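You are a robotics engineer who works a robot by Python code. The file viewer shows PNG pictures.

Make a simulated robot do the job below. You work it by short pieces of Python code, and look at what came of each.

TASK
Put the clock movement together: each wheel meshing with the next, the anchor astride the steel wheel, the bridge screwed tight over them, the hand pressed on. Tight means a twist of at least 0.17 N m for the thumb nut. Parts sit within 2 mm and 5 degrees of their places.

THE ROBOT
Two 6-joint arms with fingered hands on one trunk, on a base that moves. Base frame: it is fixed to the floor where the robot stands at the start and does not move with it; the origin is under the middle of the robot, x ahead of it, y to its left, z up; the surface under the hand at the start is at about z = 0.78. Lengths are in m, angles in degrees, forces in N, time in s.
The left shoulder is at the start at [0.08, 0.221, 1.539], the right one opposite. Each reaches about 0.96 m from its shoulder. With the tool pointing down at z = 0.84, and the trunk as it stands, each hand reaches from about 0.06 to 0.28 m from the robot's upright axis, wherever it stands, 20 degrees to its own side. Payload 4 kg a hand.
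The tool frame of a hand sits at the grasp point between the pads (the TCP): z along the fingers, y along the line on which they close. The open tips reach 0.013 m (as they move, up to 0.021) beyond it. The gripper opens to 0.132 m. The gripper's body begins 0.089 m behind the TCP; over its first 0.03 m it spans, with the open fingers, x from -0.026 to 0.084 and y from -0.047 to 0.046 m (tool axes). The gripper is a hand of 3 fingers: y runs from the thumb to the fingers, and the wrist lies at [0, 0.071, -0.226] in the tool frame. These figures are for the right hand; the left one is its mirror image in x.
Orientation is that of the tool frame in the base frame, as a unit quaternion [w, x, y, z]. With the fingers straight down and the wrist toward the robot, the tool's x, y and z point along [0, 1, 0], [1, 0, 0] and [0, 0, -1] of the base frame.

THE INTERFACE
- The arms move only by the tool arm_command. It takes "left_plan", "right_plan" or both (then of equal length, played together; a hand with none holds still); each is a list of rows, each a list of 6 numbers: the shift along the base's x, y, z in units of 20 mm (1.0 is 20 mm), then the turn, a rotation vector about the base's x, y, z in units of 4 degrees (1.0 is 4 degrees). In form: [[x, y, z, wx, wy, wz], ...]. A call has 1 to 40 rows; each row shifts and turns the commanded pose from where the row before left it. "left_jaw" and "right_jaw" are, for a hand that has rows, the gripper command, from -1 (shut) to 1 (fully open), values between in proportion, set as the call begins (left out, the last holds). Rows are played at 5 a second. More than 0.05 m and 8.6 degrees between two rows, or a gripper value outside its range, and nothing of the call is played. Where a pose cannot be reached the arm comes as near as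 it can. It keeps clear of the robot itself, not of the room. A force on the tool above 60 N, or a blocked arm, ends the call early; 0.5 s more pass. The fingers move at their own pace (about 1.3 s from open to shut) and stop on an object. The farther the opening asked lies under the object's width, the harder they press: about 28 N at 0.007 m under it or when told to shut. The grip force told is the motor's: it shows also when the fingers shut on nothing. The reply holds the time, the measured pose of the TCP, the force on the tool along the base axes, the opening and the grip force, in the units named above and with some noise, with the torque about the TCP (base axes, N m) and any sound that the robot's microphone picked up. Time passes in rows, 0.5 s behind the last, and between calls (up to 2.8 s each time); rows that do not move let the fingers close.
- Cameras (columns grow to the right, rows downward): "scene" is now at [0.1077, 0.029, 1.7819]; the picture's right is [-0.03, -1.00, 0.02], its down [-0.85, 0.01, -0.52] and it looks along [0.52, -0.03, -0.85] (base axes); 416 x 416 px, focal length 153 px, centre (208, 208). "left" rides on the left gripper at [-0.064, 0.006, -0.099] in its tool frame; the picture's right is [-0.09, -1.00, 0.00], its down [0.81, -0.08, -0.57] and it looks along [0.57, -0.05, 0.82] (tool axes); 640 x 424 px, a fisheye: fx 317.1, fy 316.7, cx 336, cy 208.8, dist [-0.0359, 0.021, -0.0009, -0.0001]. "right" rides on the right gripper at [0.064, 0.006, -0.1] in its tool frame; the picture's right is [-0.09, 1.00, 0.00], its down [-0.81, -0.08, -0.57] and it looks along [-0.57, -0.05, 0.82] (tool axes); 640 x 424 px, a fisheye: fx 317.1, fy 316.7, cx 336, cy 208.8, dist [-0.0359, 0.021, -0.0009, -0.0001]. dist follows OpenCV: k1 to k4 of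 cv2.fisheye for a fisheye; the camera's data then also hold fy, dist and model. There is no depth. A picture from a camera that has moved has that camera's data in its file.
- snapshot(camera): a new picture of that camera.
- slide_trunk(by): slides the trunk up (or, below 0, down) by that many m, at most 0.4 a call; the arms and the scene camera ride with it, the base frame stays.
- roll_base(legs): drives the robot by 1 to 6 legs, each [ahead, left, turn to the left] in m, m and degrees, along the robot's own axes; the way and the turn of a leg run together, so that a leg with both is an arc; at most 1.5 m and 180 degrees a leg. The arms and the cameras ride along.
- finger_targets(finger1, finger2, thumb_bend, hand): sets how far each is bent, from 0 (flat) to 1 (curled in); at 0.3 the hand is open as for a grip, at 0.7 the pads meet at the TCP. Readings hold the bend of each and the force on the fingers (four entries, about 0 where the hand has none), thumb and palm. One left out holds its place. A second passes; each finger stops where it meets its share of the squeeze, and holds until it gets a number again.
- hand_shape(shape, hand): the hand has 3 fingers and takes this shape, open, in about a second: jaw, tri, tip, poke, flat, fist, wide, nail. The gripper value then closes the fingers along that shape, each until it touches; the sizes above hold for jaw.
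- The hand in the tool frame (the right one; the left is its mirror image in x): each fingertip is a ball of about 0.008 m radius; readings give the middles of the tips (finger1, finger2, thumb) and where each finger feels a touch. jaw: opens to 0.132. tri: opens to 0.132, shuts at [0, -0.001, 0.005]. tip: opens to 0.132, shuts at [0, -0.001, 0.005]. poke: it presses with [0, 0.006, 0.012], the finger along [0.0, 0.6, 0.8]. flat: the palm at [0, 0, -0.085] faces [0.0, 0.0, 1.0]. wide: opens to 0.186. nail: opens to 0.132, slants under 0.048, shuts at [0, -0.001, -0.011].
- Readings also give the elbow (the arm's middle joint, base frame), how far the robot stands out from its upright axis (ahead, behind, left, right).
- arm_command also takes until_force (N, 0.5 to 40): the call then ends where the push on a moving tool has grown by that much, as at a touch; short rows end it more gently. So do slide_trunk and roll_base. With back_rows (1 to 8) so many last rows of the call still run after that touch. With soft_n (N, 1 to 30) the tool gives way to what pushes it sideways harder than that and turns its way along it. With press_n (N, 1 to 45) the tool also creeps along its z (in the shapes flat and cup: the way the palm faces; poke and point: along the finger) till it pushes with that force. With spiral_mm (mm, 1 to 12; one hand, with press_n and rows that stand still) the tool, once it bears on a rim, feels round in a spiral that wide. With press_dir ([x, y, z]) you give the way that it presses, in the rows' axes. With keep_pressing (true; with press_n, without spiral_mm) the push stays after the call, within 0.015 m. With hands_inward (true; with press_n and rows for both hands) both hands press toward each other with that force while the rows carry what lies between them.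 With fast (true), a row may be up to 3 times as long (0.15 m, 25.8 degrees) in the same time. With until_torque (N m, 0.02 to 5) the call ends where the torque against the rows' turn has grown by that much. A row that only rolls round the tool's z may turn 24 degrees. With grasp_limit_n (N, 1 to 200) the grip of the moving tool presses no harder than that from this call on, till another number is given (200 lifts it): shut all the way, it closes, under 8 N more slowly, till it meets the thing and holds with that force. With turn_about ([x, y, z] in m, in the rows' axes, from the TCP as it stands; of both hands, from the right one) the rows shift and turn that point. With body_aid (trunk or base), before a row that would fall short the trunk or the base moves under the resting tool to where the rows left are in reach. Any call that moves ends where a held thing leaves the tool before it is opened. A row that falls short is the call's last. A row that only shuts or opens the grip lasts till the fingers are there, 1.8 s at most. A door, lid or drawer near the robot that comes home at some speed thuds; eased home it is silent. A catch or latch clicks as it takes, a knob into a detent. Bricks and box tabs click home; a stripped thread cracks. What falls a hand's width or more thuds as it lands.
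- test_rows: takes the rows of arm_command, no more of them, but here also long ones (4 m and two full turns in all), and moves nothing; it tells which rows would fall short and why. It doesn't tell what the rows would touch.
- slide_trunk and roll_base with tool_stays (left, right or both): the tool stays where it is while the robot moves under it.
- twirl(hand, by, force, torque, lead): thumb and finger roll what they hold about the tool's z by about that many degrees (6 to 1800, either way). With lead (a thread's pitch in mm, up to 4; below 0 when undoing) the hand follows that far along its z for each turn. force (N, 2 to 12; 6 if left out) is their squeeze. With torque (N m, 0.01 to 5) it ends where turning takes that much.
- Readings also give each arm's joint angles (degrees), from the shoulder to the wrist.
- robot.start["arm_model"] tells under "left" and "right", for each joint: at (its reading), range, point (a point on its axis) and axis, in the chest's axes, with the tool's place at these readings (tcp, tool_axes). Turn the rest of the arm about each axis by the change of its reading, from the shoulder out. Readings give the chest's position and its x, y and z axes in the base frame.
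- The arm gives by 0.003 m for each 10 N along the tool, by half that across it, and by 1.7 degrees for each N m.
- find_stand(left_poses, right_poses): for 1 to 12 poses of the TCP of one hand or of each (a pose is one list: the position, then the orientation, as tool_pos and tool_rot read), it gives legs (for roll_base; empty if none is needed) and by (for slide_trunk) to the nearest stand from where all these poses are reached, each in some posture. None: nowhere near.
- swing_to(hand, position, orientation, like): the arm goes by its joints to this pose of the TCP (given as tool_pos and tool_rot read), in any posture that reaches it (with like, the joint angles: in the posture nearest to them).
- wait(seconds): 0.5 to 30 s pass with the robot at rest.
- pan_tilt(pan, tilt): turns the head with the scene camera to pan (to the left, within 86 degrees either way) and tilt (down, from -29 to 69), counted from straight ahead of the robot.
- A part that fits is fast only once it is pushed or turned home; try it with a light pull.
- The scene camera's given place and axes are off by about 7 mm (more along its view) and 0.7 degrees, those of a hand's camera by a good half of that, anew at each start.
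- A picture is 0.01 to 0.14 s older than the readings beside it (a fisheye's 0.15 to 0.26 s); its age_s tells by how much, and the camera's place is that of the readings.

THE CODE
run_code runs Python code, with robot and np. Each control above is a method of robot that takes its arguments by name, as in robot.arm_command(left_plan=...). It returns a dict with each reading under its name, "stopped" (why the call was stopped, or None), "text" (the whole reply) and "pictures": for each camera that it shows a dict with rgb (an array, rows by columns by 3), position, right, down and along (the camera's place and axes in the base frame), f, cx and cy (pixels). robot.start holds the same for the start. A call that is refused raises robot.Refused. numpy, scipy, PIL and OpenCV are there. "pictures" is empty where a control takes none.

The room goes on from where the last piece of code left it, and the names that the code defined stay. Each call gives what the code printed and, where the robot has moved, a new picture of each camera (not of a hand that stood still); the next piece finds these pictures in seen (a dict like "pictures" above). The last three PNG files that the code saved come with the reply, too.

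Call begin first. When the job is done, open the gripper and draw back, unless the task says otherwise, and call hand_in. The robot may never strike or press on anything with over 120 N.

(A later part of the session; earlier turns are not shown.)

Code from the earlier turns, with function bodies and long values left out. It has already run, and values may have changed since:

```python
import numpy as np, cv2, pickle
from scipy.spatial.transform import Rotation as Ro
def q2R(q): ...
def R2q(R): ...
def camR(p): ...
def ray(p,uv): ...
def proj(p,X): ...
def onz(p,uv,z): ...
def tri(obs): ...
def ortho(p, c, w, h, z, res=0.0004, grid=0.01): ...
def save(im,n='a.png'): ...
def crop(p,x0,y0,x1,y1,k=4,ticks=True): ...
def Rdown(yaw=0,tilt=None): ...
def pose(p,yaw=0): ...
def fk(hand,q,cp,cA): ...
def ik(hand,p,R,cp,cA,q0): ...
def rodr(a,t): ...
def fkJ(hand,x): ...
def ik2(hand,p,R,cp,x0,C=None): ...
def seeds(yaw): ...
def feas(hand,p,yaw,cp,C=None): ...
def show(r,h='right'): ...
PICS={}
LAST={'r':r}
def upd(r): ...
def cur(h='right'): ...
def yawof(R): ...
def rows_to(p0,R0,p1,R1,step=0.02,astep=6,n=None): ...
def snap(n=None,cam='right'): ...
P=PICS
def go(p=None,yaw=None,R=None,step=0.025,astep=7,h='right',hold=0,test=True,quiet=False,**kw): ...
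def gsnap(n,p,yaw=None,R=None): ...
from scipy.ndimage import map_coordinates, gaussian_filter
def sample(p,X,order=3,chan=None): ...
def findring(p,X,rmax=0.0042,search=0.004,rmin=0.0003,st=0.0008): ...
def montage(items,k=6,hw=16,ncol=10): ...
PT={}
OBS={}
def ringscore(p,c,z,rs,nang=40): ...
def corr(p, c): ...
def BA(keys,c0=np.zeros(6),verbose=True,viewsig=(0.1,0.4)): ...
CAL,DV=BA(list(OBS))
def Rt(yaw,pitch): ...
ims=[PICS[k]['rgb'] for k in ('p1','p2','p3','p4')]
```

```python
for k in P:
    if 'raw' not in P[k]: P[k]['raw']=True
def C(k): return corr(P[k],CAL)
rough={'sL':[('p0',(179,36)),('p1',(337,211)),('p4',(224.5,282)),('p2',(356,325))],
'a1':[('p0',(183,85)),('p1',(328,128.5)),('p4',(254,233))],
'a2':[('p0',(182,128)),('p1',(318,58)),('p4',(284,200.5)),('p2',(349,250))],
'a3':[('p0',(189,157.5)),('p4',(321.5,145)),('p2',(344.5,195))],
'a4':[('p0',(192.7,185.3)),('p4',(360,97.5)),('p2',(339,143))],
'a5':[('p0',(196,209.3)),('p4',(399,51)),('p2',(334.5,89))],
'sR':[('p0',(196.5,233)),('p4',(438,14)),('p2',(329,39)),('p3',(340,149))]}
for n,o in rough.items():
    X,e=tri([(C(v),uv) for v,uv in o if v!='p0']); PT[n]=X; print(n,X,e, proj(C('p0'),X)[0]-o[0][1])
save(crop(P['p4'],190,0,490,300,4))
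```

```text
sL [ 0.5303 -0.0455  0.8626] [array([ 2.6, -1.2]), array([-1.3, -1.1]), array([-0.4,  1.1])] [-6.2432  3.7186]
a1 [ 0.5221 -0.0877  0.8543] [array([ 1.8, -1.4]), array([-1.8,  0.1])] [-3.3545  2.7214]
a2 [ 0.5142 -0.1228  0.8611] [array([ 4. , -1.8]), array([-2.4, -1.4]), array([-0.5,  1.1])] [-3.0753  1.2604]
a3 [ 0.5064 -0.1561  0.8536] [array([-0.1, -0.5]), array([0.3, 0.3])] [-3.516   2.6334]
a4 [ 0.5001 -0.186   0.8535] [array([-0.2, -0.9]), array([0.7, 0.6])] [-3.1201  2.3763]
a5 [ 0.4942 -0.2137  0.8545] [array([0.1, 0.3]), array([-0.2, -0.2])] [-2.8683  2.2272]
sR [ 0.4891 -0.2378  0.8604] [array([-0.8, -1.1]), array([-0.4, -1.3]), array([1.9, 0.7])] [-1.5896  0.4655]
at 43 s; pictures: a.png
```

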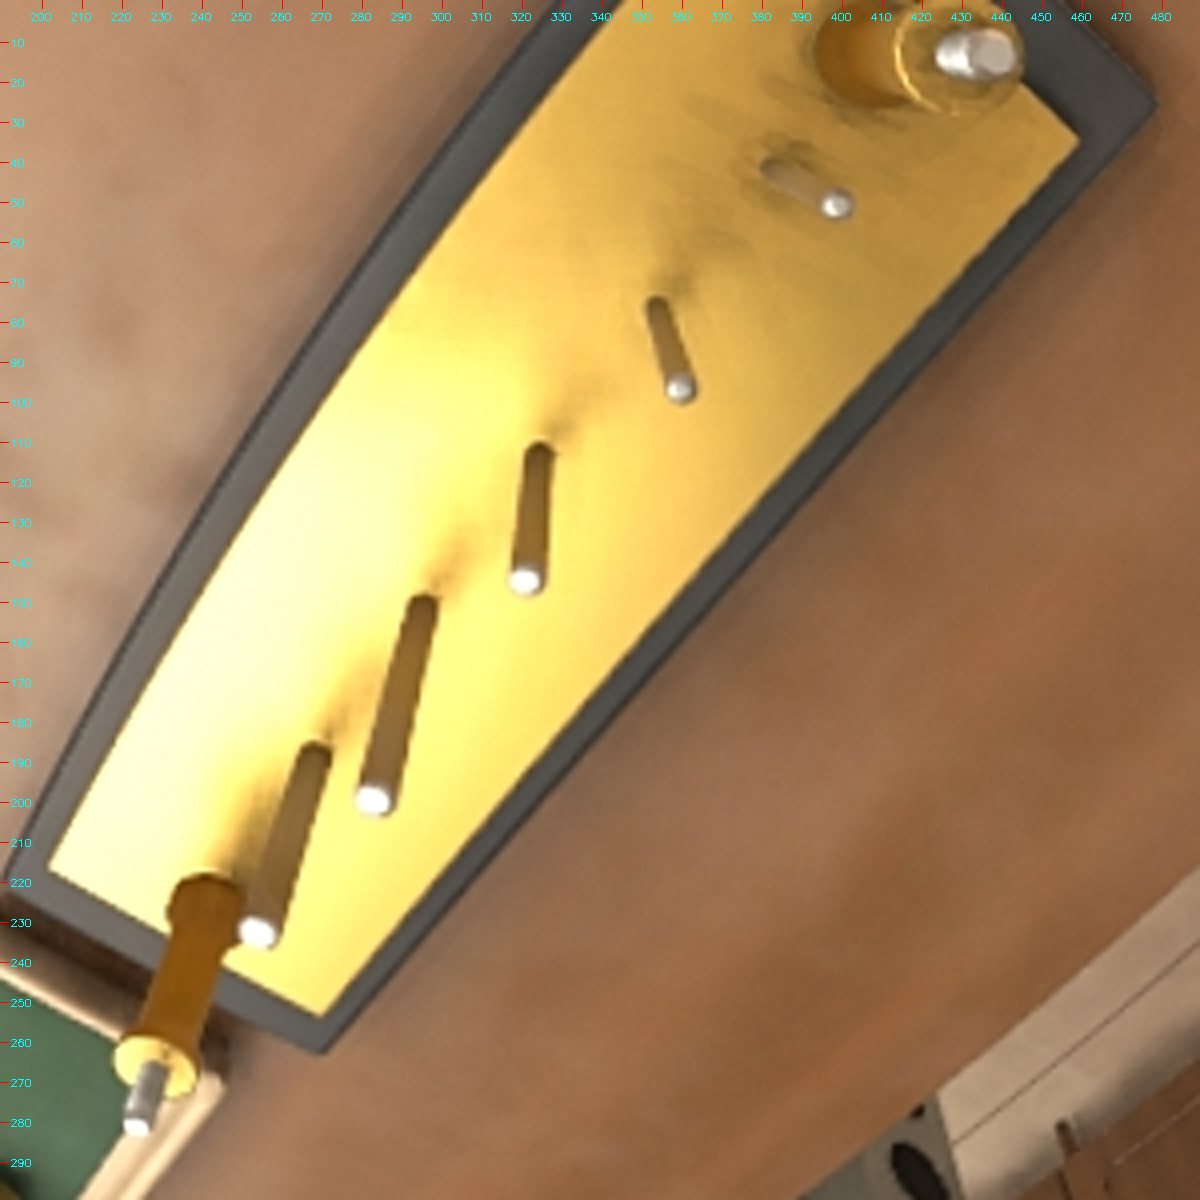

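```python
gsnap('p5',[0.56,-0.20,0.89],-165)
gsnap('p6',[0.56,-0.10,0.89],-150)
gsnap('p7',[0.46,-0.13,0.89],-195)
PT['steel']=tri([(C('t8'),(248,87)),(C('t9'),(370.3,114)),(C('t10'),(197,15))])[0]
PT['hand']=tri([(C('t8'),(415,103)),(C('t9'),(401,215)),(C('t10'),(282,145))])[0]
PT['nut2']=tri([(C('t8'),(464.5,121)),(C('t10'),(308,189)),(C('p1'),(341,297))])[0]
print(PT['steel'],PT['hand'],PT['nut2'])
vis2=dict(barrel=['t7','t8','p1'],anchor=['t7','t10'],wA=['t6','t7'],wB=['t6','t7'],steel=['t0','t8','t9','t10'],hand=['t0','t1','t2','t3','t8','t9','t10','p1'],nut2=['t1','t2','t3','t8','t10','p1','p2'])
items=[]
for n,vs in vis2.items():
    for v in vs:
        c=C(v); uv,Y,sc=findring(c,PT[n],search=0.004,rmin=0.0012,rmax=0.0066); P[v]['_sp']=c['_sp']; OBS[n,v]=uv; items.append((P[v],uv,n+' '+v))
save(montage(items,k=5,hw=14))
ims=[PICS[k]['rgb'] for k in ('p5','p6','p7','p7')]
save(np.vstack([np.hstack(ims[:2]),np.hstack(ims[2:])]),'b.png')
```

```text
t 43.7 stop: None pos [0.5593, -0.2005, 0.8895] F [-0.1, -0.1, -0.1] M [0.03, -0.01, 0.02] gap 0.132 gf 0.0 q [42.0, 18.1, 0.0, 91.7, 37.3, -92.2, 118.9]
  >> right joints allow a turn about the tool's z of: [50.0, -40.0]
t 45.1 stop: None pos [0.5601, -0.0987, 0.8902] F [0.9, 0.8, 0.6] M [0.0, 0.01, 0.02] gap 0.132 gf 0.1 q [34.2, 9.3, 0.0, 103.9, 39.0, -98.9, 115.2]
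  >> right joints allow a turn about the tool's z of: [60.0, -20.0]
t 47.0 stop: None pos [0.4598, -0.1305, 0.8903] F [0.2, 0.1, 0.1] M [-0.02, -0.01, -0.02] gap 0.132 gf 0.0 q [44.7, -2.8, 0.0, 118.3, 25.5, -83.8, 143.3]
  >> right joints allow a turn about the tool's z of: [20.0, -50.0]
[0.698  0.0595 0.8302] [0.6074 0.0941 0.7952] [0.572  0.1007 0.7999]
at 47 s; pictures: scene, right, a.png, b.png
```

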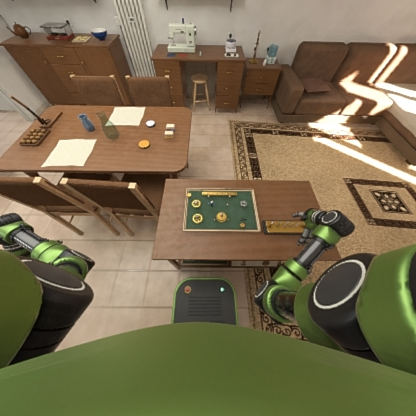

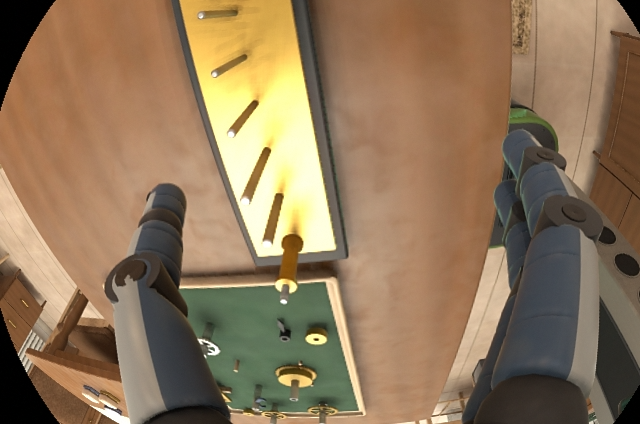

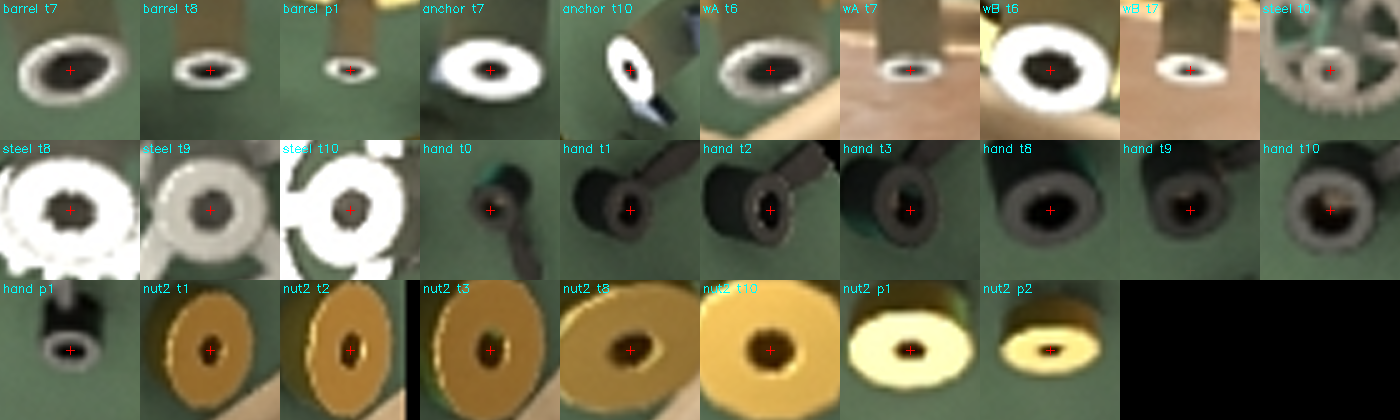

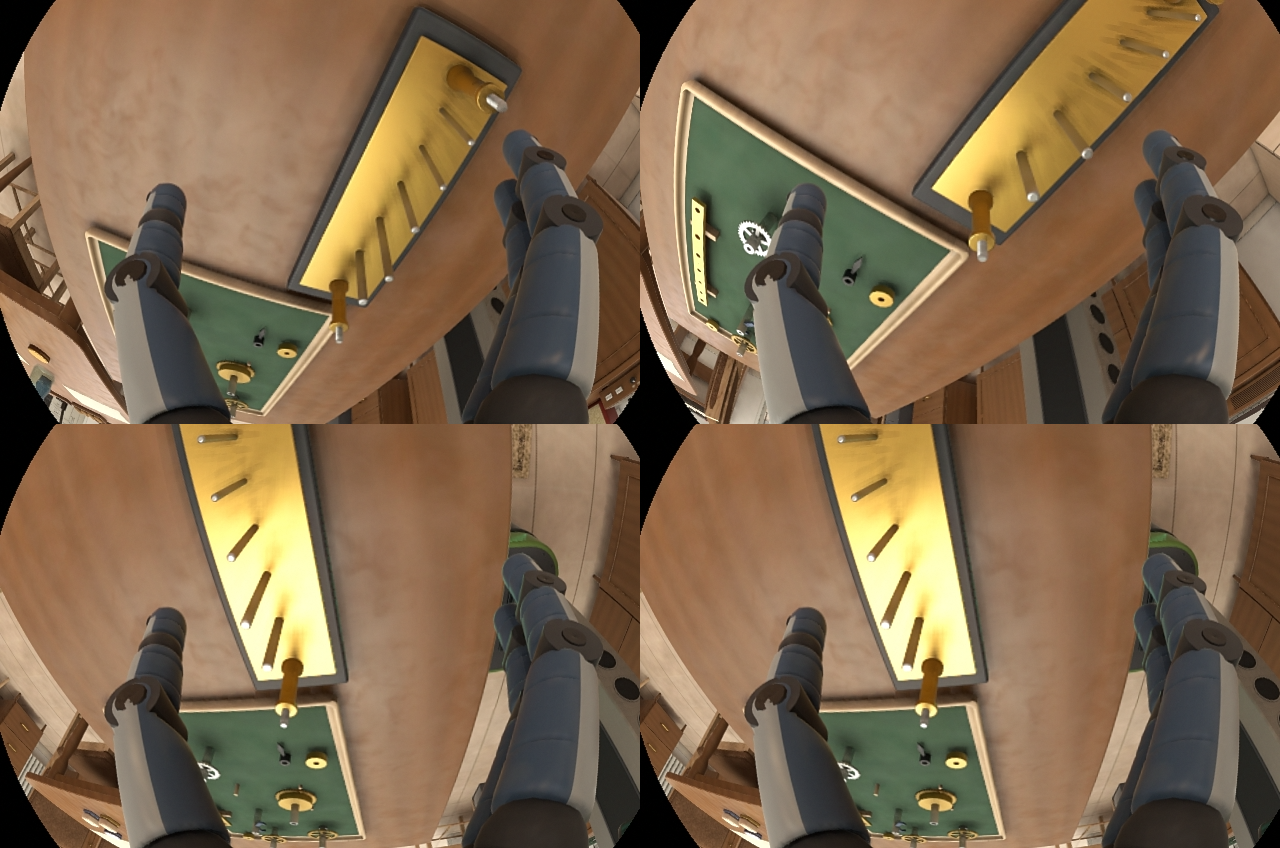

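```python
def findtip(p,uv,rad=6):
    B=p['rgb'][:,:,2].astype(float); Bs=gaussian_filter(B,1.2)
    yy,xx=np.mgrid[:B.shape[0],:B.shape[1]]
    m=np.hypot(xx-uv[0],yy-uv[1])<rad
    i=np.argmax(np.where(m,Bs,0)); c=np.array([xx.ravel()[i],yy.ravel()[i]],float)
    for it in range(3):
        m=np.hypot(xx-c[0],yy-c[1])<5.5
        hi=B[m].max(); lo=np.percentile(B[m],10); w=np.clip(B-(lo+0.5*(hi-lo)),0,0.3*(hi-lo))*m
        c=np.array([(w*xx).sum(),(w*yy).sum()])/w.sum()
    return c
items=[]
for n in ['sL','a1','a2','a3','a4','a5','sR']:
    for v in ['p0','p1','p2','p3','p4','p5','p6','p7']:
        uv=proj(C(v),PT[n])[0]
        if not(6<uv[0]<630 and 6<uv[1]<418): items.append((P[v],np.array([-100,-100]),'')); continue
        uv=findtip(P[v],uv,6.5); OBS[n,v]=uv; items.append((P[v],uv,n+' '+v))
save(montage(items,k=6,hw=12,ncol=8))
```

```text
at 47 s; pictures: a.png
```

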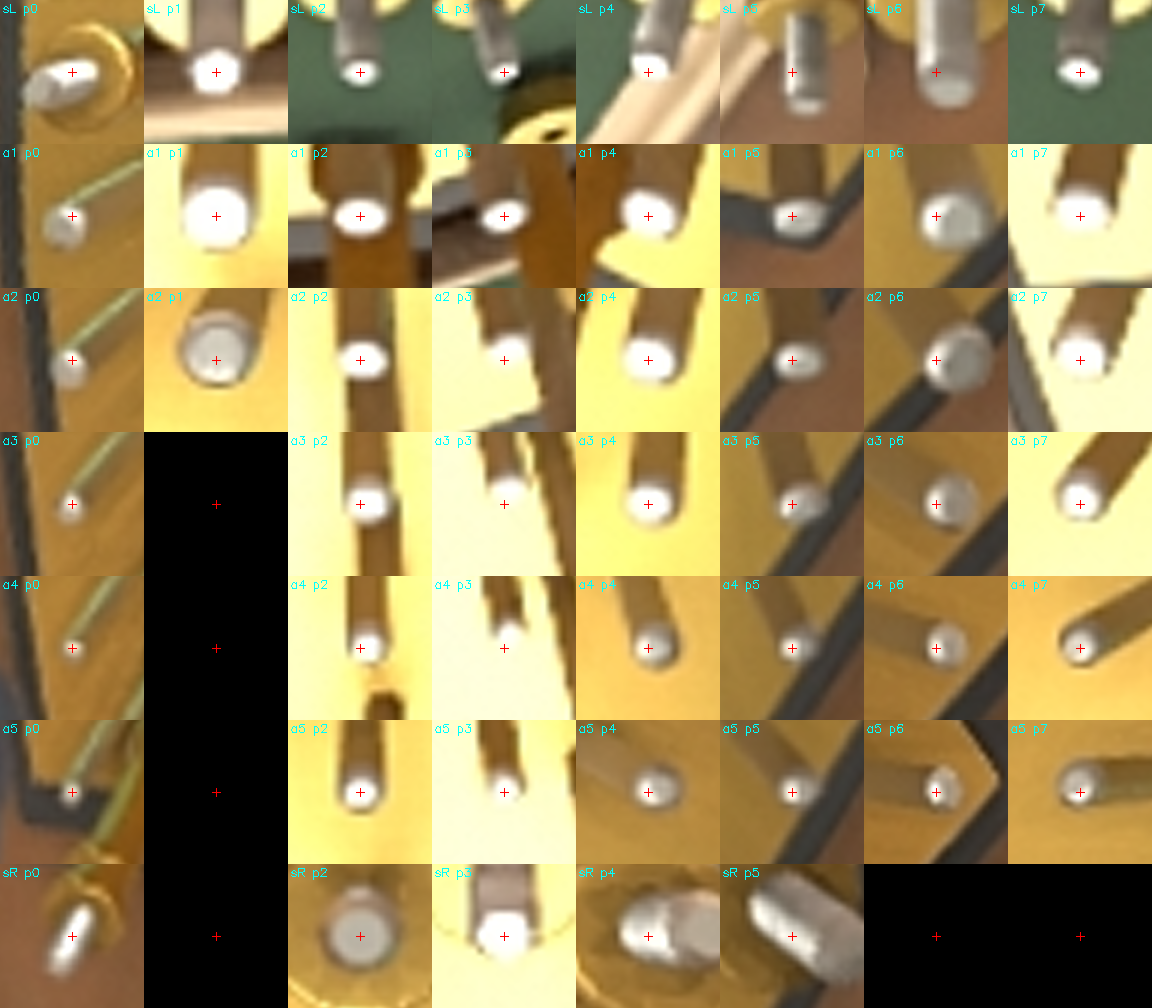

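```python
fix={'sL':dict(p0=(-30,20),p1=(0,2),p2=(0,1),p3=(0,1),p4=(3,-6),p5=(15,34),p6=(12,18),p7=(0,1)),
'a1':dict(p0=(-9,14),p1=(0,3),p2=(0,2),p3=(0,0),p4=(3,1),p5=(8,4),p6=(20,7),p7=(2,2)),
'a2':dict(p0=(-4,12),p1=(0,-5),p2=(2,2),p3=(6,-10),p4=(3,3),p5=(7,3),p6=(26,2),p7=(1,1)),
'a3':dict(p0=(-2,5),p2=(6,1),p3=(5,-12),p4=(3,2),p5=(12,0),p6=(17,-2),p7=(0,-1)),
'a4':dict(p0=(1,2),p2=(7,1),p3=(5,-12),p4=(8,0),p5=(6,1),p6=(13,-2),p7=(0,0)),
'a5':dict(p0=(-1,2),p2=(2,0),p3=(2,0),p4=(11,-2),p5=(8,0),p6=(11,-3),p7=(-2,-4)),
'sR':dict(p0=(-14,30),p2=(0,0),p3=(0,0),p4=(48,-8),p5=(50,28))}
for n,d in fix.items():
    for v,o in d.items(): OBS[n,v]=OBS[n,v]+np.array(o)/6
keys=[k for k in OBS if k[1] not in('p0',)]
CAL,DV=BA(keys,CAL)
```

```text
cal [-0.0785  0.2167  0.1948 -1.0126  2.0849  2.7014] sd [0.0838 0.0717 0.0693 0.3786 0.728  0.6901] rms px 0.19381026909281865
a1 [ 0.5227 -0.0859  0.8502] [0.35 0.49 1.06]
a2 [ 0.5148 -0.122   0.8587] [0.35 0.42 1.04]
a3 [ 0.5075 -0.1552  0.8499] [0.36 0.39 1.07]
a4 [ 0.501  -0.1855  0.8498] [0.37 0.38 1.08]
a5 [ 0.4946 -0.2139  0.8497] [0.39 0.39 1.1 ]
anchor [0.7383 0.2448 0.8315] [0.34 0.33 0.89]
barrel [0.6494 0.2059 0.8316] [0.38 0.33 0.87]
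hand [0.6082 0.0937 0.7966] [0.38 0.37 0.91]
nut1 [0.8395 0.3701 0.7973] [0.49 0.58 1.26]
nut2 [0.5719 0.1023 0.7987] [0.38 0.39 0.93]
sL [ 0.532  -0.0428  0.8591] [0.35 0.63 1.06]
sR [ 0.4897 -0.2378  0.8575] [0.4  0.41 1.13]
steel [0.6982 0.0593 0.8308] [0.38 0.38 0.92]
wA [0.6636 0.3481 0.831 ] [0.45 0.41 0.92]
wB [0.7583 0.3377 0.8311] [0.36 0.41 0.92]
p1 [-0.08  0.05  0.1   0.99  0.19 -0.08]
p2 [-0.01 -0.02  0.01 -0.23 -0.28 -0.33]
p3 [ 0.09  0.19 -0.13  0.22 -0.69 -0.33]
p4 [ 0.11 -0.37  0.34 -0.3  -0.61  0.02]
p5 [-0.1   0.   -0.11 -0.38  0.42  0.09]
p6 [0.03 0.04 0.22 0.58 0.14 0.18]
p7 [-0.11 -0.05 -0.2  -1.33  1.46  0.27]
t0 [ 0.03  0.15 -0.    0.27 -0.06  0.11]
t1 [ 0.03  0.06  0.04  0.36 -0.27  0.17]
t10 [-0.04  0.01 -0.    0.55  0.22 -0.37]
t2 [-0.1   0.01 -0.01 -0.26  0.74 -0.29]
t3 [ 0.06 -0.01 -0.22 -0.25 -0.61 -0.09]
t4 [ 0.02  0.05  0.1   0.9  -0.03  0.23]
t5 [-0.04 -0.18 -0.   -0.98  0.05 -0.04]
t6 [ 0.02 -0.09 -0.04 -0.71  0.05 -0.43]
t7 [ 0.12  0.09  0.04  0.7  -0.31  0.81]
t8 [ 0.03 -0.18 -0.04 -0.9  -0.12  0.22]
t9 [-0.07  0.06  0.02  0.31  0.34  0.03]
at 47 s; pictures: none, as the robot has not moved
```

```python
def CV(k):
    sample(P[k],np.zeros((1,3)))
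    return corr(P[k],CAL+DV.get(k,0))
def radial(p,X,rs,nang=72):
    a=np.arange(nang)*2*np.pi/nang
    Y=np.stack([X[0]+np.outer(rs,np.cos(a)),X[1]+np.outer(rs,np.sin(a)),np.full((len(rs),nang),X[2])],-1).reshape(-1,3)
    return sample(p,Y).reshape(len(rs),nang,3)
from scipy.signal import find_peaks
rs=np.arange(0.0005,0.014,0.00005)
for n,vs in dict(barrel=['t2','t3','t7'],wA=['t2','t6','t5'],wB=['t4','t5','t6'],steel=['t9','t8'],anchor=['t2','t3'],hand=['t10','t8'],nut2=['t10','t8'],nut1=['t4']).items():
    for v in vs:
        g=np.linalg.norm(np.diff(np.median(radial(CV(v),PT[n],rs),1),axis=0),axis=1); g=gaussian_filter(g,2)
        pk,_=find_peaks(g,height=0.25*g.max()); print(n,v,np.round(rs[pk]*2000+0.05,2))
# side elevations: plane through the axis, facing the camera
def elev(p,X,w=0.06,z0=0.77,z1=0.87,res=0.00015,dirv=None):
    d=X[:2]-p['position'][:2]; d/=np.linalg.norm(d); t=np.array([d[1],-d[0]]) if dirv is None else np.array(dirv)
    ss=np.arange(-w/2,w/2,res); zs=np.arange(z1,z0,-res); S,Z=np.meshgrid(ss,zs)
    Y=np.c_[X[0]+S.ravel()*t[0],X[1]+S.ravel()*t[1],Z.ravel()]
    uv=proj(p,Y).astype(np.float32)
    im=cv2.remap(p['rgb'],uv[:,0].reshape(S.shape),uv[:,1].reshape(S.shape),cv2.INTER_CUBIC)
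    for z in np.arange(np.ceil(z0/0.005)*0.005,z1,0.005):
        r=int(round((z1-z)/res)); cv2.line(im,(0,r),(12,r),(255,0,0),1); cv2.putText(im,'%.3f'%z,(14,r+4),0,0.35,(0,255,255),1)
        cv2.line(im,(len(ss)//2-2,r),(len(ss)//2+2,r),(255,0,0),1)
    for q in np.arange(-0.1,0.1,0.005):
        c=int(round((q+w/2)/res)); cv2.line(im,(c,0),(c,8),(255,0,0),1)
    return im
a=np.hstack([elev(CV(v),PT[n],z1=0.845,z0=0.765) for n,v in [('barrel','t8'),('wA','t7'),('wB','t7'),('anchor','t7')]])
b=np.hstack([elev(CV(v),PT[n],z1=0.845,z0=0.765) for n,v in [('steel','p6'),('steel','p4'),('hand','p1'),('nut2','p1')]])
save(np.vstack([a,b]))
```

```text
barrel t2 [ 6.85 12.35]
barrel t3 [ 7.15 11.85]
barrel t7 [ 7.15  7.75  8.55 10.85 11.85]
wA t2 [ 5.95 11.45 12.05]
wA t6 [ 6.25  7.35  9.75 11.15 26.95]
wA t5 [ 5.75  6.85 10.45 11.35 12.15 13.05]
wB t4 [ 5.15 12.15 19.75 20.25 21.05 23.35]
wB t5 [ 5.45 11.95]
wB t6 [ 5.55 11.45]
steel t9 [ 4.85 11.45 18.65 19.45 21.75 22.95]
steel t8 [ 4.45 11.15 12.25 15.55 16.35]
anchor t2 [ 4.35 11.55]
anchor t3 [ 4.15 11.45]
hand t10 [ 2.35  6.85 11.65 13.65]
hand t8 [ 6.45 12.05 13.55]
nut2 t10 [ 6.45 23.85 24.65]
nut2 t8 [ 6.35 24.35]
nut1 t4 [ 7.05 24.45]
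at 47 s; pictures: a.png
```

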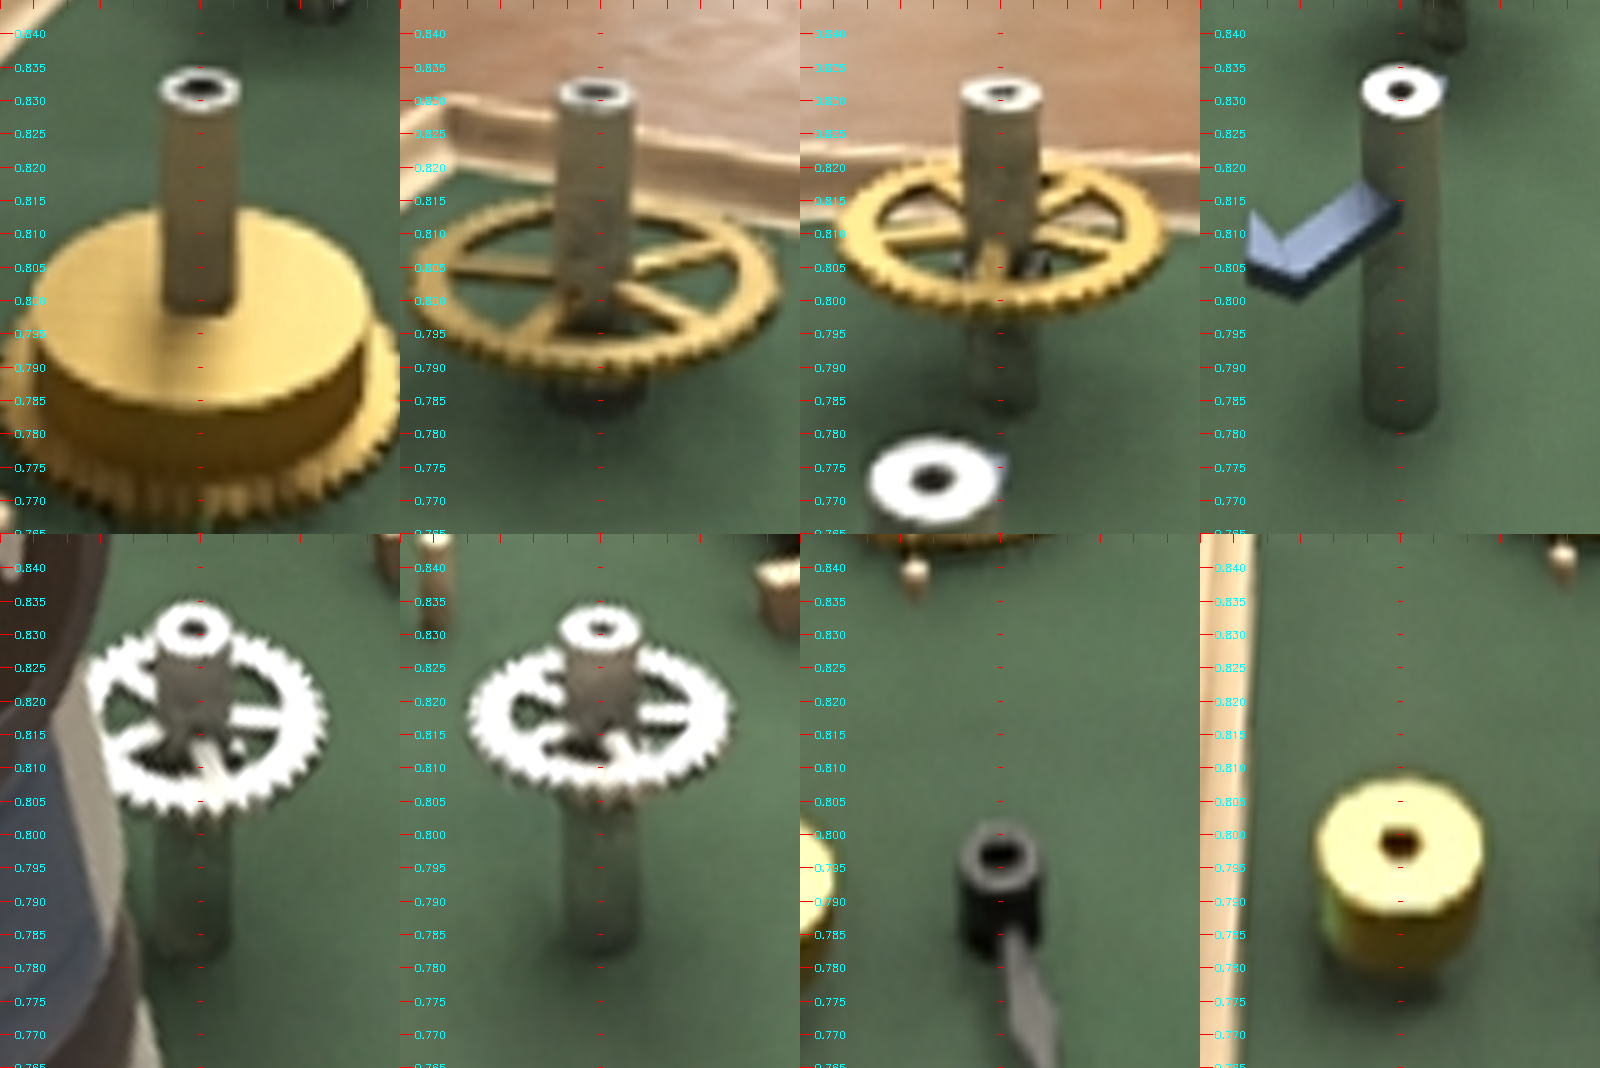

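```python
go([0.62,0.12,0.92],-150)
def jaw(v,n=1,**kw):
    r=upd(robot.arm_command(right_plan=[[0]*6]*n,right_jaw=float(v),**kw)); return r
ims=[]
for sh in ('jaw','tri','tip','nail'):
    r=upd(robot.hand_shape(shape=sh,hand='right'))
    for v in (-0.6,-0.85):
        r=jaw(v); print(sh,v,r['right_finger_gap'],r['right_fingertips'],r['right_bend'],r['right_grasp_force'])
    ims.append(snap('sh_'+sh)['rgb'])
save(np.vstack([np.hstack(ims[:2]),np.hstack(ims[2:])]),'b.png')
```

```text
t 50.1 stop: None pos [0.6201, 0.1205, 0.9194] F [0.4, 0.3, -0.2] M [-0.01, 0.04, 0.03] gap 0.132 gf 0.0 q [2.1, 2.4, 0.0, 117.8, 26.2, -89.2, 142.9]
  >> right joints allow a turn about the tool's z of: [30.0, -50.0]
jaw -0.6 0.0263 [[0.0117, 0.0188, 0.0041], [-0.0124, 0.0191, 0.0036], [-0.0004, -0.0202, 0.0027]] [0.64, 0.64, 0.62] 0.0
jaw -0.85 0.0088 [[0.0119, 0.0108, 0.0053], [-0.012, 0.0111, 0.0047], [-0.0003, -0.011, 0.0027]] [0.68, 0.68, 0.68] 0.1
tri -0.6 0.0238 [[0.0127, 0.0165, 0.0041], [-0.0125, 0.0159, 0.004], [-0.0004, -0.0156, 0.0016]] [0.66, 0.66, 0.64] 0.0
tri -0.85 0.0089 [[0.0119, 0.0076, 0.0034], [-0.0114, 0.0094, 0.0039], [0.0005, -0.0081, 0.0016]] [0.7, 0.7, 0.68] 0.0
tip -0.6 0.0253 [[0.0115, 0.0216, 0.0051], [-0.0112, 0.0198, 0.0052], [0.0001, -0.0215, 0.0038]] [0.62, 0.63, 0.62] 0.0
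tip -0.85 0.0102 [[0.0115, 0.0117, 0.0047], [-0.0116, 0.0133, 0.0056], [0.0006, -0.0131, 0.0045]] [0.67, 0.67, 0.67] 0.0
nail -0.6 0.0252 [[0.0116, 0.0211, -0.011], [-0.0113, 0.0205, -0.0112], [-0.0002, -0.0214, -0.012]] [0.68, 0.68, 0.48] 0.1
nail -0.85 0.0096 [[0.0118, 0.0123, -0.012], [-0.0119, 0.0116, -0.0113], [0.0004, -0.0145, -0.0115]] [0.72, 0.73, 0.54] 0.0
at 68 s; pictures: scene, right, b.png
```

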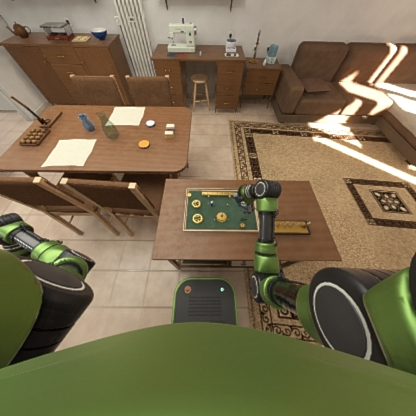

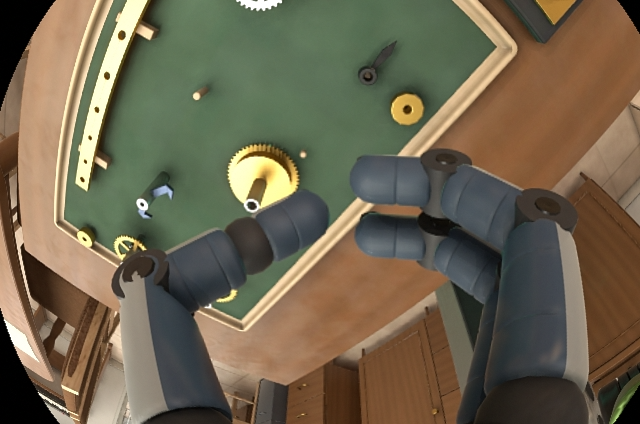

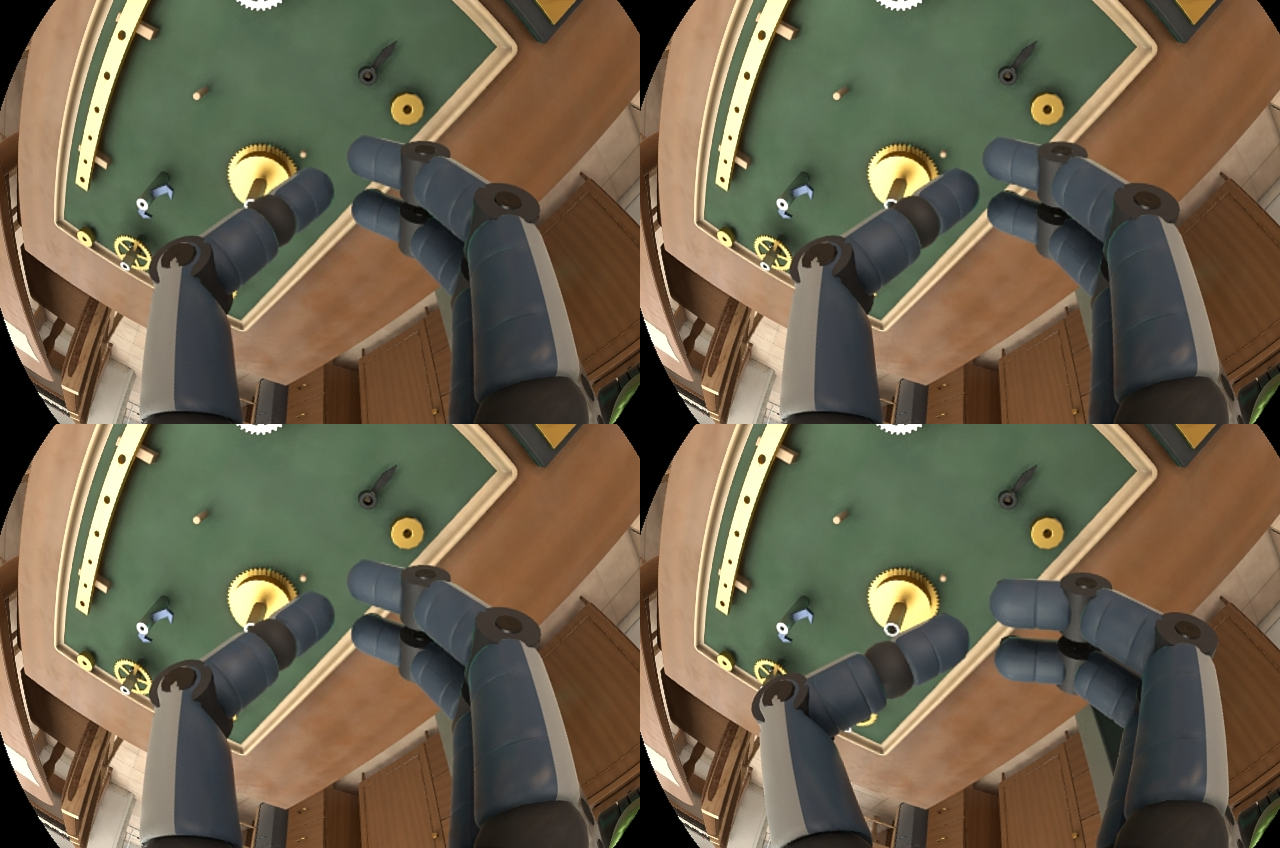

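```python
def snap(n=None,cam='right'):
    r=robot.snapshot(camera=cam); p=r['pictures'][cam]
    h='right' if cam=='scene' else cam
    p['tp'],p['tR']=cur(h); p['tips']=np.array(LAST['r'][h+'_fingertips'])
    if n: PICS[n]=p
    return p
CT=np.array([0.064,0.006,-0.1])
# nominal camera in the tool frame, from the readings
acc=[(P[k]['tR'].T@(P[k]['position']-P[k]['tp']),P[k]['tR'].T@camR(P[k])) for k in P if 'tp' in P[k]]
CT=np.mean([a[0] for a in acc],0); CR=Ro.from_matrix([a[1] for a in acc]).mean().as_matrix()
print(CT,np.std([a[0] for a in acc],0)*1000,CR,np.degrees(Ro.from_matrix([CR.T@a[1] for a in acc]).as_rotvec()).std(0))
def toolcam(p):
    q=dict(p); q['position']=CT.copy(); q['right'],q['down'],q['along']=CR.T; return corr(q,CAL)
def sphere_outline(c,X,r):
    d=X-c['position']; L=np.linalg.norm(d); d/=L; a=np.cross(d,[0.3,0.5,0.8]); a/=np.linalg.norm(a); b=np.cross(d,a)
    t=np.linspace(0,2*np.pi,40)[:,None]
    return proj(c,X+r*L/np.sqrt(L*L-r*r)*(np.cos(t)*a+np.sin(t)*b))
def draw(im,uv,x0,y0,k,col=(255,0,0),closed=False,dots=False):
    q=np.round(((np.array(uv)-[x0,y0])+.5)*k-.5).astype(np.int32)
    if dots:
        for a in q: cv2.circle(im,tuple(int(v) for v in a),1,col,-1)
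    else: cv2.polylines(im,[q],closed,col,1,cv2.LINE_AA)
r=upd(robot.hand_shape(shape='tip',hand='right')); r=jaw(-0.6); r=upd(robot.wait(seconds=0.5))
p=snap('sh'); c=toolcam(p); im=crop(p,220,100,480,280,5)
for X in p['tips']: draw(im,sphere_outline(c,X,0.008),220,100,5)
draw(im,proj(c,[[0,0,z] for z in np.arange(0,0.06,0.005)]),220,100,5,(0,255,0),dots=True)
save(im); print(p['tips'])
```

```text
[ 0.0644  0.0057 -0.0985] [0.6521 0.8917 0.7458] [[-0.093  -0.8142 -0.5731]
 [ 0.9957 -0.076  -0.0535]
 [-0.     -0.5756  0.8177]] [0.1027 0.0828 0.0584]
[[ 0.0128  0.0209  0.006 ]
 [-0.0111  0.0212  0.0046]
 [-0.0002 -0.0215  0.0039]]
at 72 s; pictures: scene, right, a.png
```

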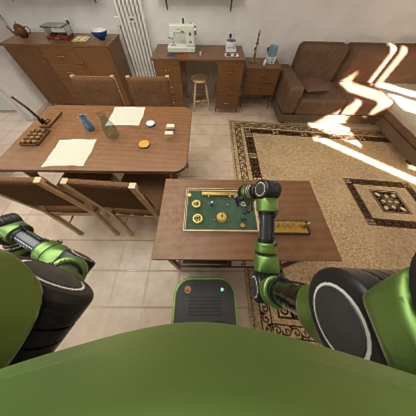

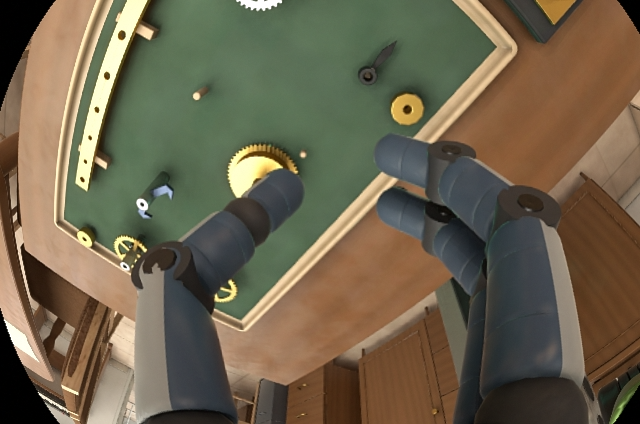

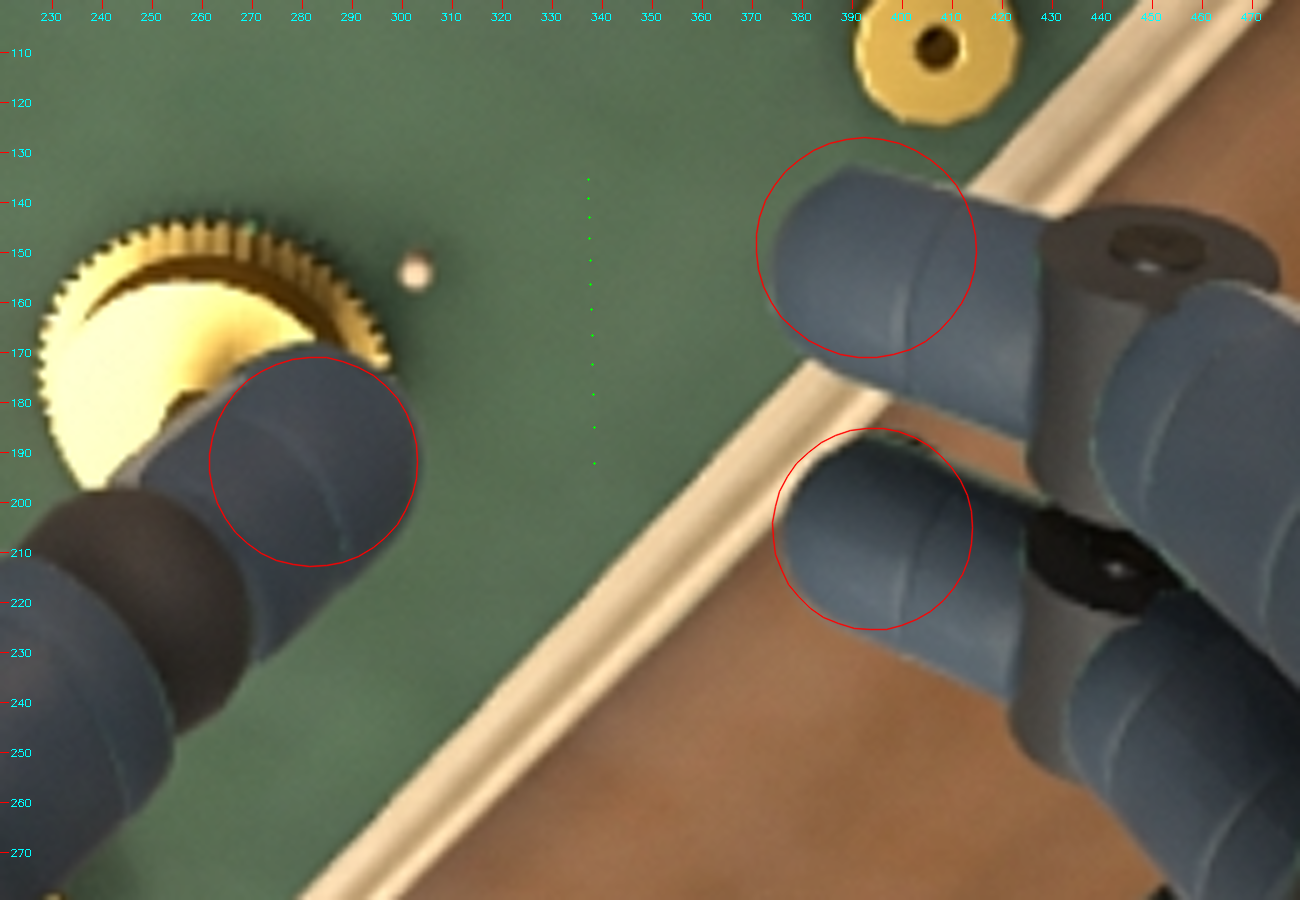

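```python
for k in P:
    if 'tp' in P[k]:
        d=CR.T@(P[k]['tR'].T@(P[k]['position']-P[k]['tp'])-CT)*1000
        w=np.degrees(Ro.from_matrix(CR.T@P[k]['tR'].T@camR(P[k])).as_rotvec())
        print(k,np.round(w,2),np.round(d,2),'| DV',np.round(DV[k],2) if k in DV else '', np.round((P[k]['position']-P[k]['tp']-P[k]['tR']@CT)*1000,2))
for i in range(5):
    r=robot.snapshot(camera='right'); p=r['pictures']['right']; print(r.get('right_tool_pos'),p['position'],p['along'],p['right'])
print(r.keys())
```

```text
t2 [ 0.19  0.12 -0.  ] [-0.06 -0.25 -0.  ] | DV [-0.1   0.01 -0.01 -0.26  0.74 -0.29] [ 0.17 -0.12 -0.14]
t3 [0.15 0.16 0.06] [ 0.01  1.02 -0.85] | DV [ 0.06 -0.01 -0.22 -0.25 -0.61 -0.09] [-0.16  0.31  1.28]
t4 [ 0.08 -0.01 -0.01] [ 2.03  0.68 -0.47] | DV [ 0.02  0.05  0.1   0.9  -0.03  0.23] [-1.41 -1.48  0.78]
t5 [-0.09 -0.01 -0.05] [ 1.24 -1.25  0.49] | DV [-0.04 -0.18 -0.   -0.98  0.05 -0.04] [ 0.74 -1.24 -1.11]
t6 [0.05 0.11 0.06] [0.25 0.03 0.43] | DV [ 0.02 -0.09 -0.04 -0.71  0.05 -0.43] [-0.4   0.26 -0.15]
t7 [ 0.03 -0.1   0.09] [-0.71  1.03 -0.66] | DV [ 0.12  0.09  0.04  0.7  -0.31  0.81] [ 0.78 -0.01  1.17]
t8 [ 0.   -0.1  -0.01] [ 0.58  0.41 -1.04] | DV [ 0.03 -0.18 -0.04 -0.9  -0.12  0.22] [-0.48 -0.75  0.89]
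t9 [-0.05 -0.09  0.02] [-1.47 -0.49  0.64] | DV [-0.07  0.06  0.02  0.31  0.34  0.03] [ 0.98  1.09 -0.81]
t10 [-0.03 -0.04 -0.06] [-0.4   0.38  0.71] | DV [-0.04  0.01 -0.    0.55  0.22 -0.37] [-0.28  0.77 -0.36]
p1 [-0.06 -0.03 -0.09] [-1.21  0.62  0.4 ] | DV [-0.08  0.05  0.1   0.99  0.19 -0.08] [1.37 0.34 0.02]
p2 [-0.09  0.01  0.03] [ 1.2  -0.21  1.37] | DV [-0.01 -0.02  0.01 -0.23 -0.28 -0.33] [-0.96  0.95 -1.23]
p3 [ 0.04  0.03 -0.06] [-1.49  0.59  0.66] | DV [ 0.09  0.19 -0.13  0.22 -0.69 -0.33] [ 1.69 -0.32 -0.19]
p4 [ 0.04 -0.02 -0.07] [0.66 0.72 0.03] | DV [ 0.11 -0.37  0.34 -0.3  -0.61  0.02] [-0.85  0.27  0.39]
p5 [ 0.07 -0.14 -0.  ] [-0.09  1.47 -0.5 ] | DV [-0.1   0.   -0.11 -0.38  0.42  0.09] [-0.07  0.91  1.26]
p6 [ 0.15 -0.01 -0.04] [-0.95 -0.28  0.35] | DV [0.03 0.04 0.22 0.58 0.14 0.18] [ 0.88  0.37 -0.45]
p7 [ 0.09  0.18 -0.12] [-0.22 -0.2  -0.54] | DV [-0.11 -0.05 -0.2  -1.33  1.46  0.27] [ 0.04 -0.52  0.33]
sh_jaw [-0.14 -0.02  0.06] [ 0.15 -1.07 -0.26] | DV  [ 0.29 -0.99 -0.4 ]
sh_tri [-0.14 -0.02  0.06] [ 0.15 -1.07 -0.26] | DV  [ 0.29 -0.99 -0.4 ]
sh_tip [-0.14 -0.02  0.06] [ 0.15 -1.07 -0.26] | DV  [ 0.29 -0.99 -0.4 ]
sh_nail [-0.14 -0.02  0.06] [ 0.15 -1.07 -0.26] | DV  [ 0.29 -0.99 -0.4 ]
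sh [-0.14 -0.02  0.06] [ 0.15 -1.07 -0.26] | DV  [ 0.29 -0.99 -0.4 ]
None [0.6481 0.0618 1.0179] [-0.2436  0.5167 -0.8208] [-0.9074 -0.4204  0.0046]
None [0.6481 0.0618 1.0179] [-0.2436  0.5167 -0.8208] [-0.9074 -0.4204  0.0046]
None [0.6481 0.0618 1.0179] [-0.2436  0.5167 -0.8208] [-0.9074 -0.4204  0.0046]
None [0.6481 0.0618 1.0179] [-0.2436  0.5167 -0.8208] [-0.9074 -0.4204  0.0046]
None [0.6481 0.0618 1.0179] [-0.2436  0.5167 -0.8208] [-0.9074 -0.4204  0.0046]
dict_keys(['stopped', 'text', 'taken', 'pictures'])
at 72 s; pictures: none, as the robot has not moved
```

```python
for k in P:
    if 'tp' in P[k] and 'pos0' not in P[k]:
        p=P[k]; p['pos0']=p['position'].copy(); p['R0']=camR(p).copy()
def usetool(w=1.0):
    for k in P:
        p=P[k]
        if 'pos0' in p:
            p['position']=w*(p['tp']+p['tR']@CT)+(1-w)*p['pos0']
            R=Ro.from_matrix([p['tR']@CR,p['R0']]).mean(weights=[w,1-w]).as_matrix()
            p['right'],p['down'],p['along']=R.T
keys=[k for k in OBS if k[1] not in('p0','t0','t1')]
for w in (0,0.5,1):
    usetool(w); c_,dv=BA(keys,CAL,verbose=False); a=np.array(list(dv.values())); print(w,np.sqrt((a**2).mean(0)))
c_,dv=BA(keys,CAL)
```

```text
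cal [-0.0871  0.1553  0.1429 -1.3975  1.5602  2.7804] sd [0.0974 0.0816 0.087  0.512  0.8026 0.7923] rms px 0.2041764640155158
big ('sR', 'p5') [-0.0932 -0.8064]
0 [0.0712 0.1133 0.1425 0.6788 0.5267 0.3151]
cal [-0.0388  0.1702  0.1184 -1.421   1.9174  2.6202] sd [0.0966 0.0797 0.0845 0.503  0.7603 0.7476] rms px 0.2058913751805164
big ('sR', 'p5') [-0.0642 -0.9184]
0.5 [0.0709 0.0826 0.1418 0.6617 0.4494 0.2388]
cal [ 0.0067  0.1797  0.0901 -1.4739  2.3093  2.5557] sd [0.0975 0.0792 0.0835 0.5085 0.7516 0.7387] rms px 0.21245674472305479
big ('a3', 'p5') [-0.6476  0.812 ]
big ('sR', 'p5') [-0.0367 -1.032 ]
1 [0.0823 0.0765 0.1437 0.7877 0.4573 0.2893]
cal [ 0.0067  0.1797  0.0901 -1.4739  2.3093  2.5558] sd [0.0975 0.0792 0.0835 0.5085 0.7516 0.7387] rms px 0.21245668352143826
a1 [ 0.5228 -0.0865  0.8505] [0.45 0.51 1.11]
a2 [ 0.5149 -0.1225  0.8589] [0.46 0.46 1.09]
a3 [ 0.5077 -0.1556  0.85  ] [0.47 0.46 1.12]
a4 [ 0.5012 -0.1859  0.8498] [0.49 0.47 1.14]
a5 [ 0.4949 -0.2143  0.8495] [0.5  0.49 1.16]
anchor [0.7387 0.2452 0.8309] [0.47 0.51 0.93]
barrel [0.6496 0.2061 0.8308] [0.46 0.49 0.92]
hand [0.6086 0.0938 0.7957] [0.48 0.53 1.  ]
nut1 [0.84   0.3708 0.7973] [0.67 0.71 1.35]
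nut2 [0.572  0.1024 0.7977] [0.47 0.52 1.01]
sL [ 0.532  -0.0435  0.8594] [0.45 0.64 1.11]
sR [ 0.4899 -0.2382  0.8572] [0.52 0.53 1.19]
steel [0.6987 0.0592 0.8307] [0.52 0.53 1.02]
wA [0.6635 0.3488 0.8304] [0.5  0.52 0.97]
wB [0.7587 0.3384 0.8307] [0.49 0.54 0.97]
p1 [-0.12  0.02  0.04  0.2   0.54  0.19]
p2 [ 0.03  0.06  0.1   0.99 -0.19  0.33]
p3 [ 0.04  0.04 -0.19 -0.61 -0.44 -0.42]
p4 [ 0.06 -0.13  0.38  0.19 -0.4  -0.11]
p5 [-0.23  0.   -0.08 -0.39  1.06 -0.21]
p6 [ 0.12  0.02  0.12  0.46 -0.49  0.56]
p7 [-0.08 -0.03 -0.28 -0.9   0.84 -0.02]
t10 [-0.06  0.05  0.01  0.41  0.26  0.19]
t2 [-0.04  0.07 -0.01 -0.07  0.24 -0.2 ]
t3 [ 0.03  0.11 -0.14  0.11 -0.26 -0.57]
t4 [-0.01  0.1   0.13  2.47  0.18  0.07]
t5 [ 0.08 -0.1  -0.03 -0.53 -0.58 -0.17]
t6 [ 0.02 -0.01 -0.02 -0.09 -0.08 -0.03]
t7 [ 0.04  0.01  0.05  0.29 -0.04  0.41]
t8 [ 0.04 -0.1  -0.03 -0.68 -0.16 -0.13]
t9 [ 0.01 -0.14 -0.   -0.45  0.05  0.18]
big ('a3', 'p5') [-0.6476  0.812 ]
big ('sR', 'p5') [-0.0367 -1.032 ]
at 72 s; pictures: none, as the robot has not moved
```

```python
usetool(0.5); CAL,DV=BA(keys,CAL,verbose=False)
print(tri([(CV('p2'),(275,17)),(CV('p5'),(423,35)),(CV('p3'),(287,120))]))
print(tri([(CV('p2'),(389,9)),(CV('p5'),(508,86)),(CV('p3'),(378,74)),(CV('p4'),(459.5,35))]))
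print(tri([(CV('p2'),(316,281)),(CV('p5'),(303,284)),(CV('p4'),(201.5,217))]))
print(tri([(CV('p2'),(390,279)),(CV('p4'),(270,253.5)),(CV('p7'),(334,250))]))
A=np.array([PT[n] for n in ['sL','a1','a2','a3','a4','a5','sR']])
d=np.linalg.svd(A[:,:2]-A[:,:2].mean(0))[2][0]; d=d*np.sign(-d[1]); print(d,np.degrees(np.arctan2(d[1],d[0])))
print((A[:,:2]-A[1,:2])@d*1000,(A[:,:2]-A[1,:2])@[-d[1],d[0]]*1000)
def elevrow(k):
    return elev(CV(k),np.r_[A[:,:2].mean(0),0],w=0.25,z0=0.78,z1=0.87,res=0.00017,dirv=d)
save(np.vstack([elevrow('p5'),elevrow('p7')]))
```

```text
cal [-0.0388  0.1702  0.1184 -1.421   1.9174  2.6202] sd [0.0966 0.0797 0.0845 0.503  0.7603 0.7476] rms px 0.20589133115485772
big ('sR', 'p5') [-0.0642 -0.9184]
(array([ 0.5191, -0.2584,  0.7965]), [array([-0.4,  0.4]), array([0.3, 1.1]), array([-0.7, -0.9])])
(array([ 0.4529, -0.2437,  0.7969]), [array([-2.1, -0.6]), array([-0. ,  0.9]), array([ 0.1, -0.8]), array([0.5, 1.1])])
(array([ 0.5655, -0.0444,  0.8043]), [array([-0. ,  0.4]), array([-0.9,  0.5]), array([ 1.3, -0.7])])
(array([ 0.5015, -0.0292,  0.8049]), [array([-2. , -1.2]), array([1. , 1.9]), array([0.4, 0.2])])
[-0.2121 -0.9773] -102.2436529823733
[-44.0183   0.      36.9199  70.8613 101.8795 131.0164 155.4388] [-0.0882  0.     -0.0465 -0.0777 -0.0535 -0.1709  0.0328]
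at 72 s; pictures: a.png
```

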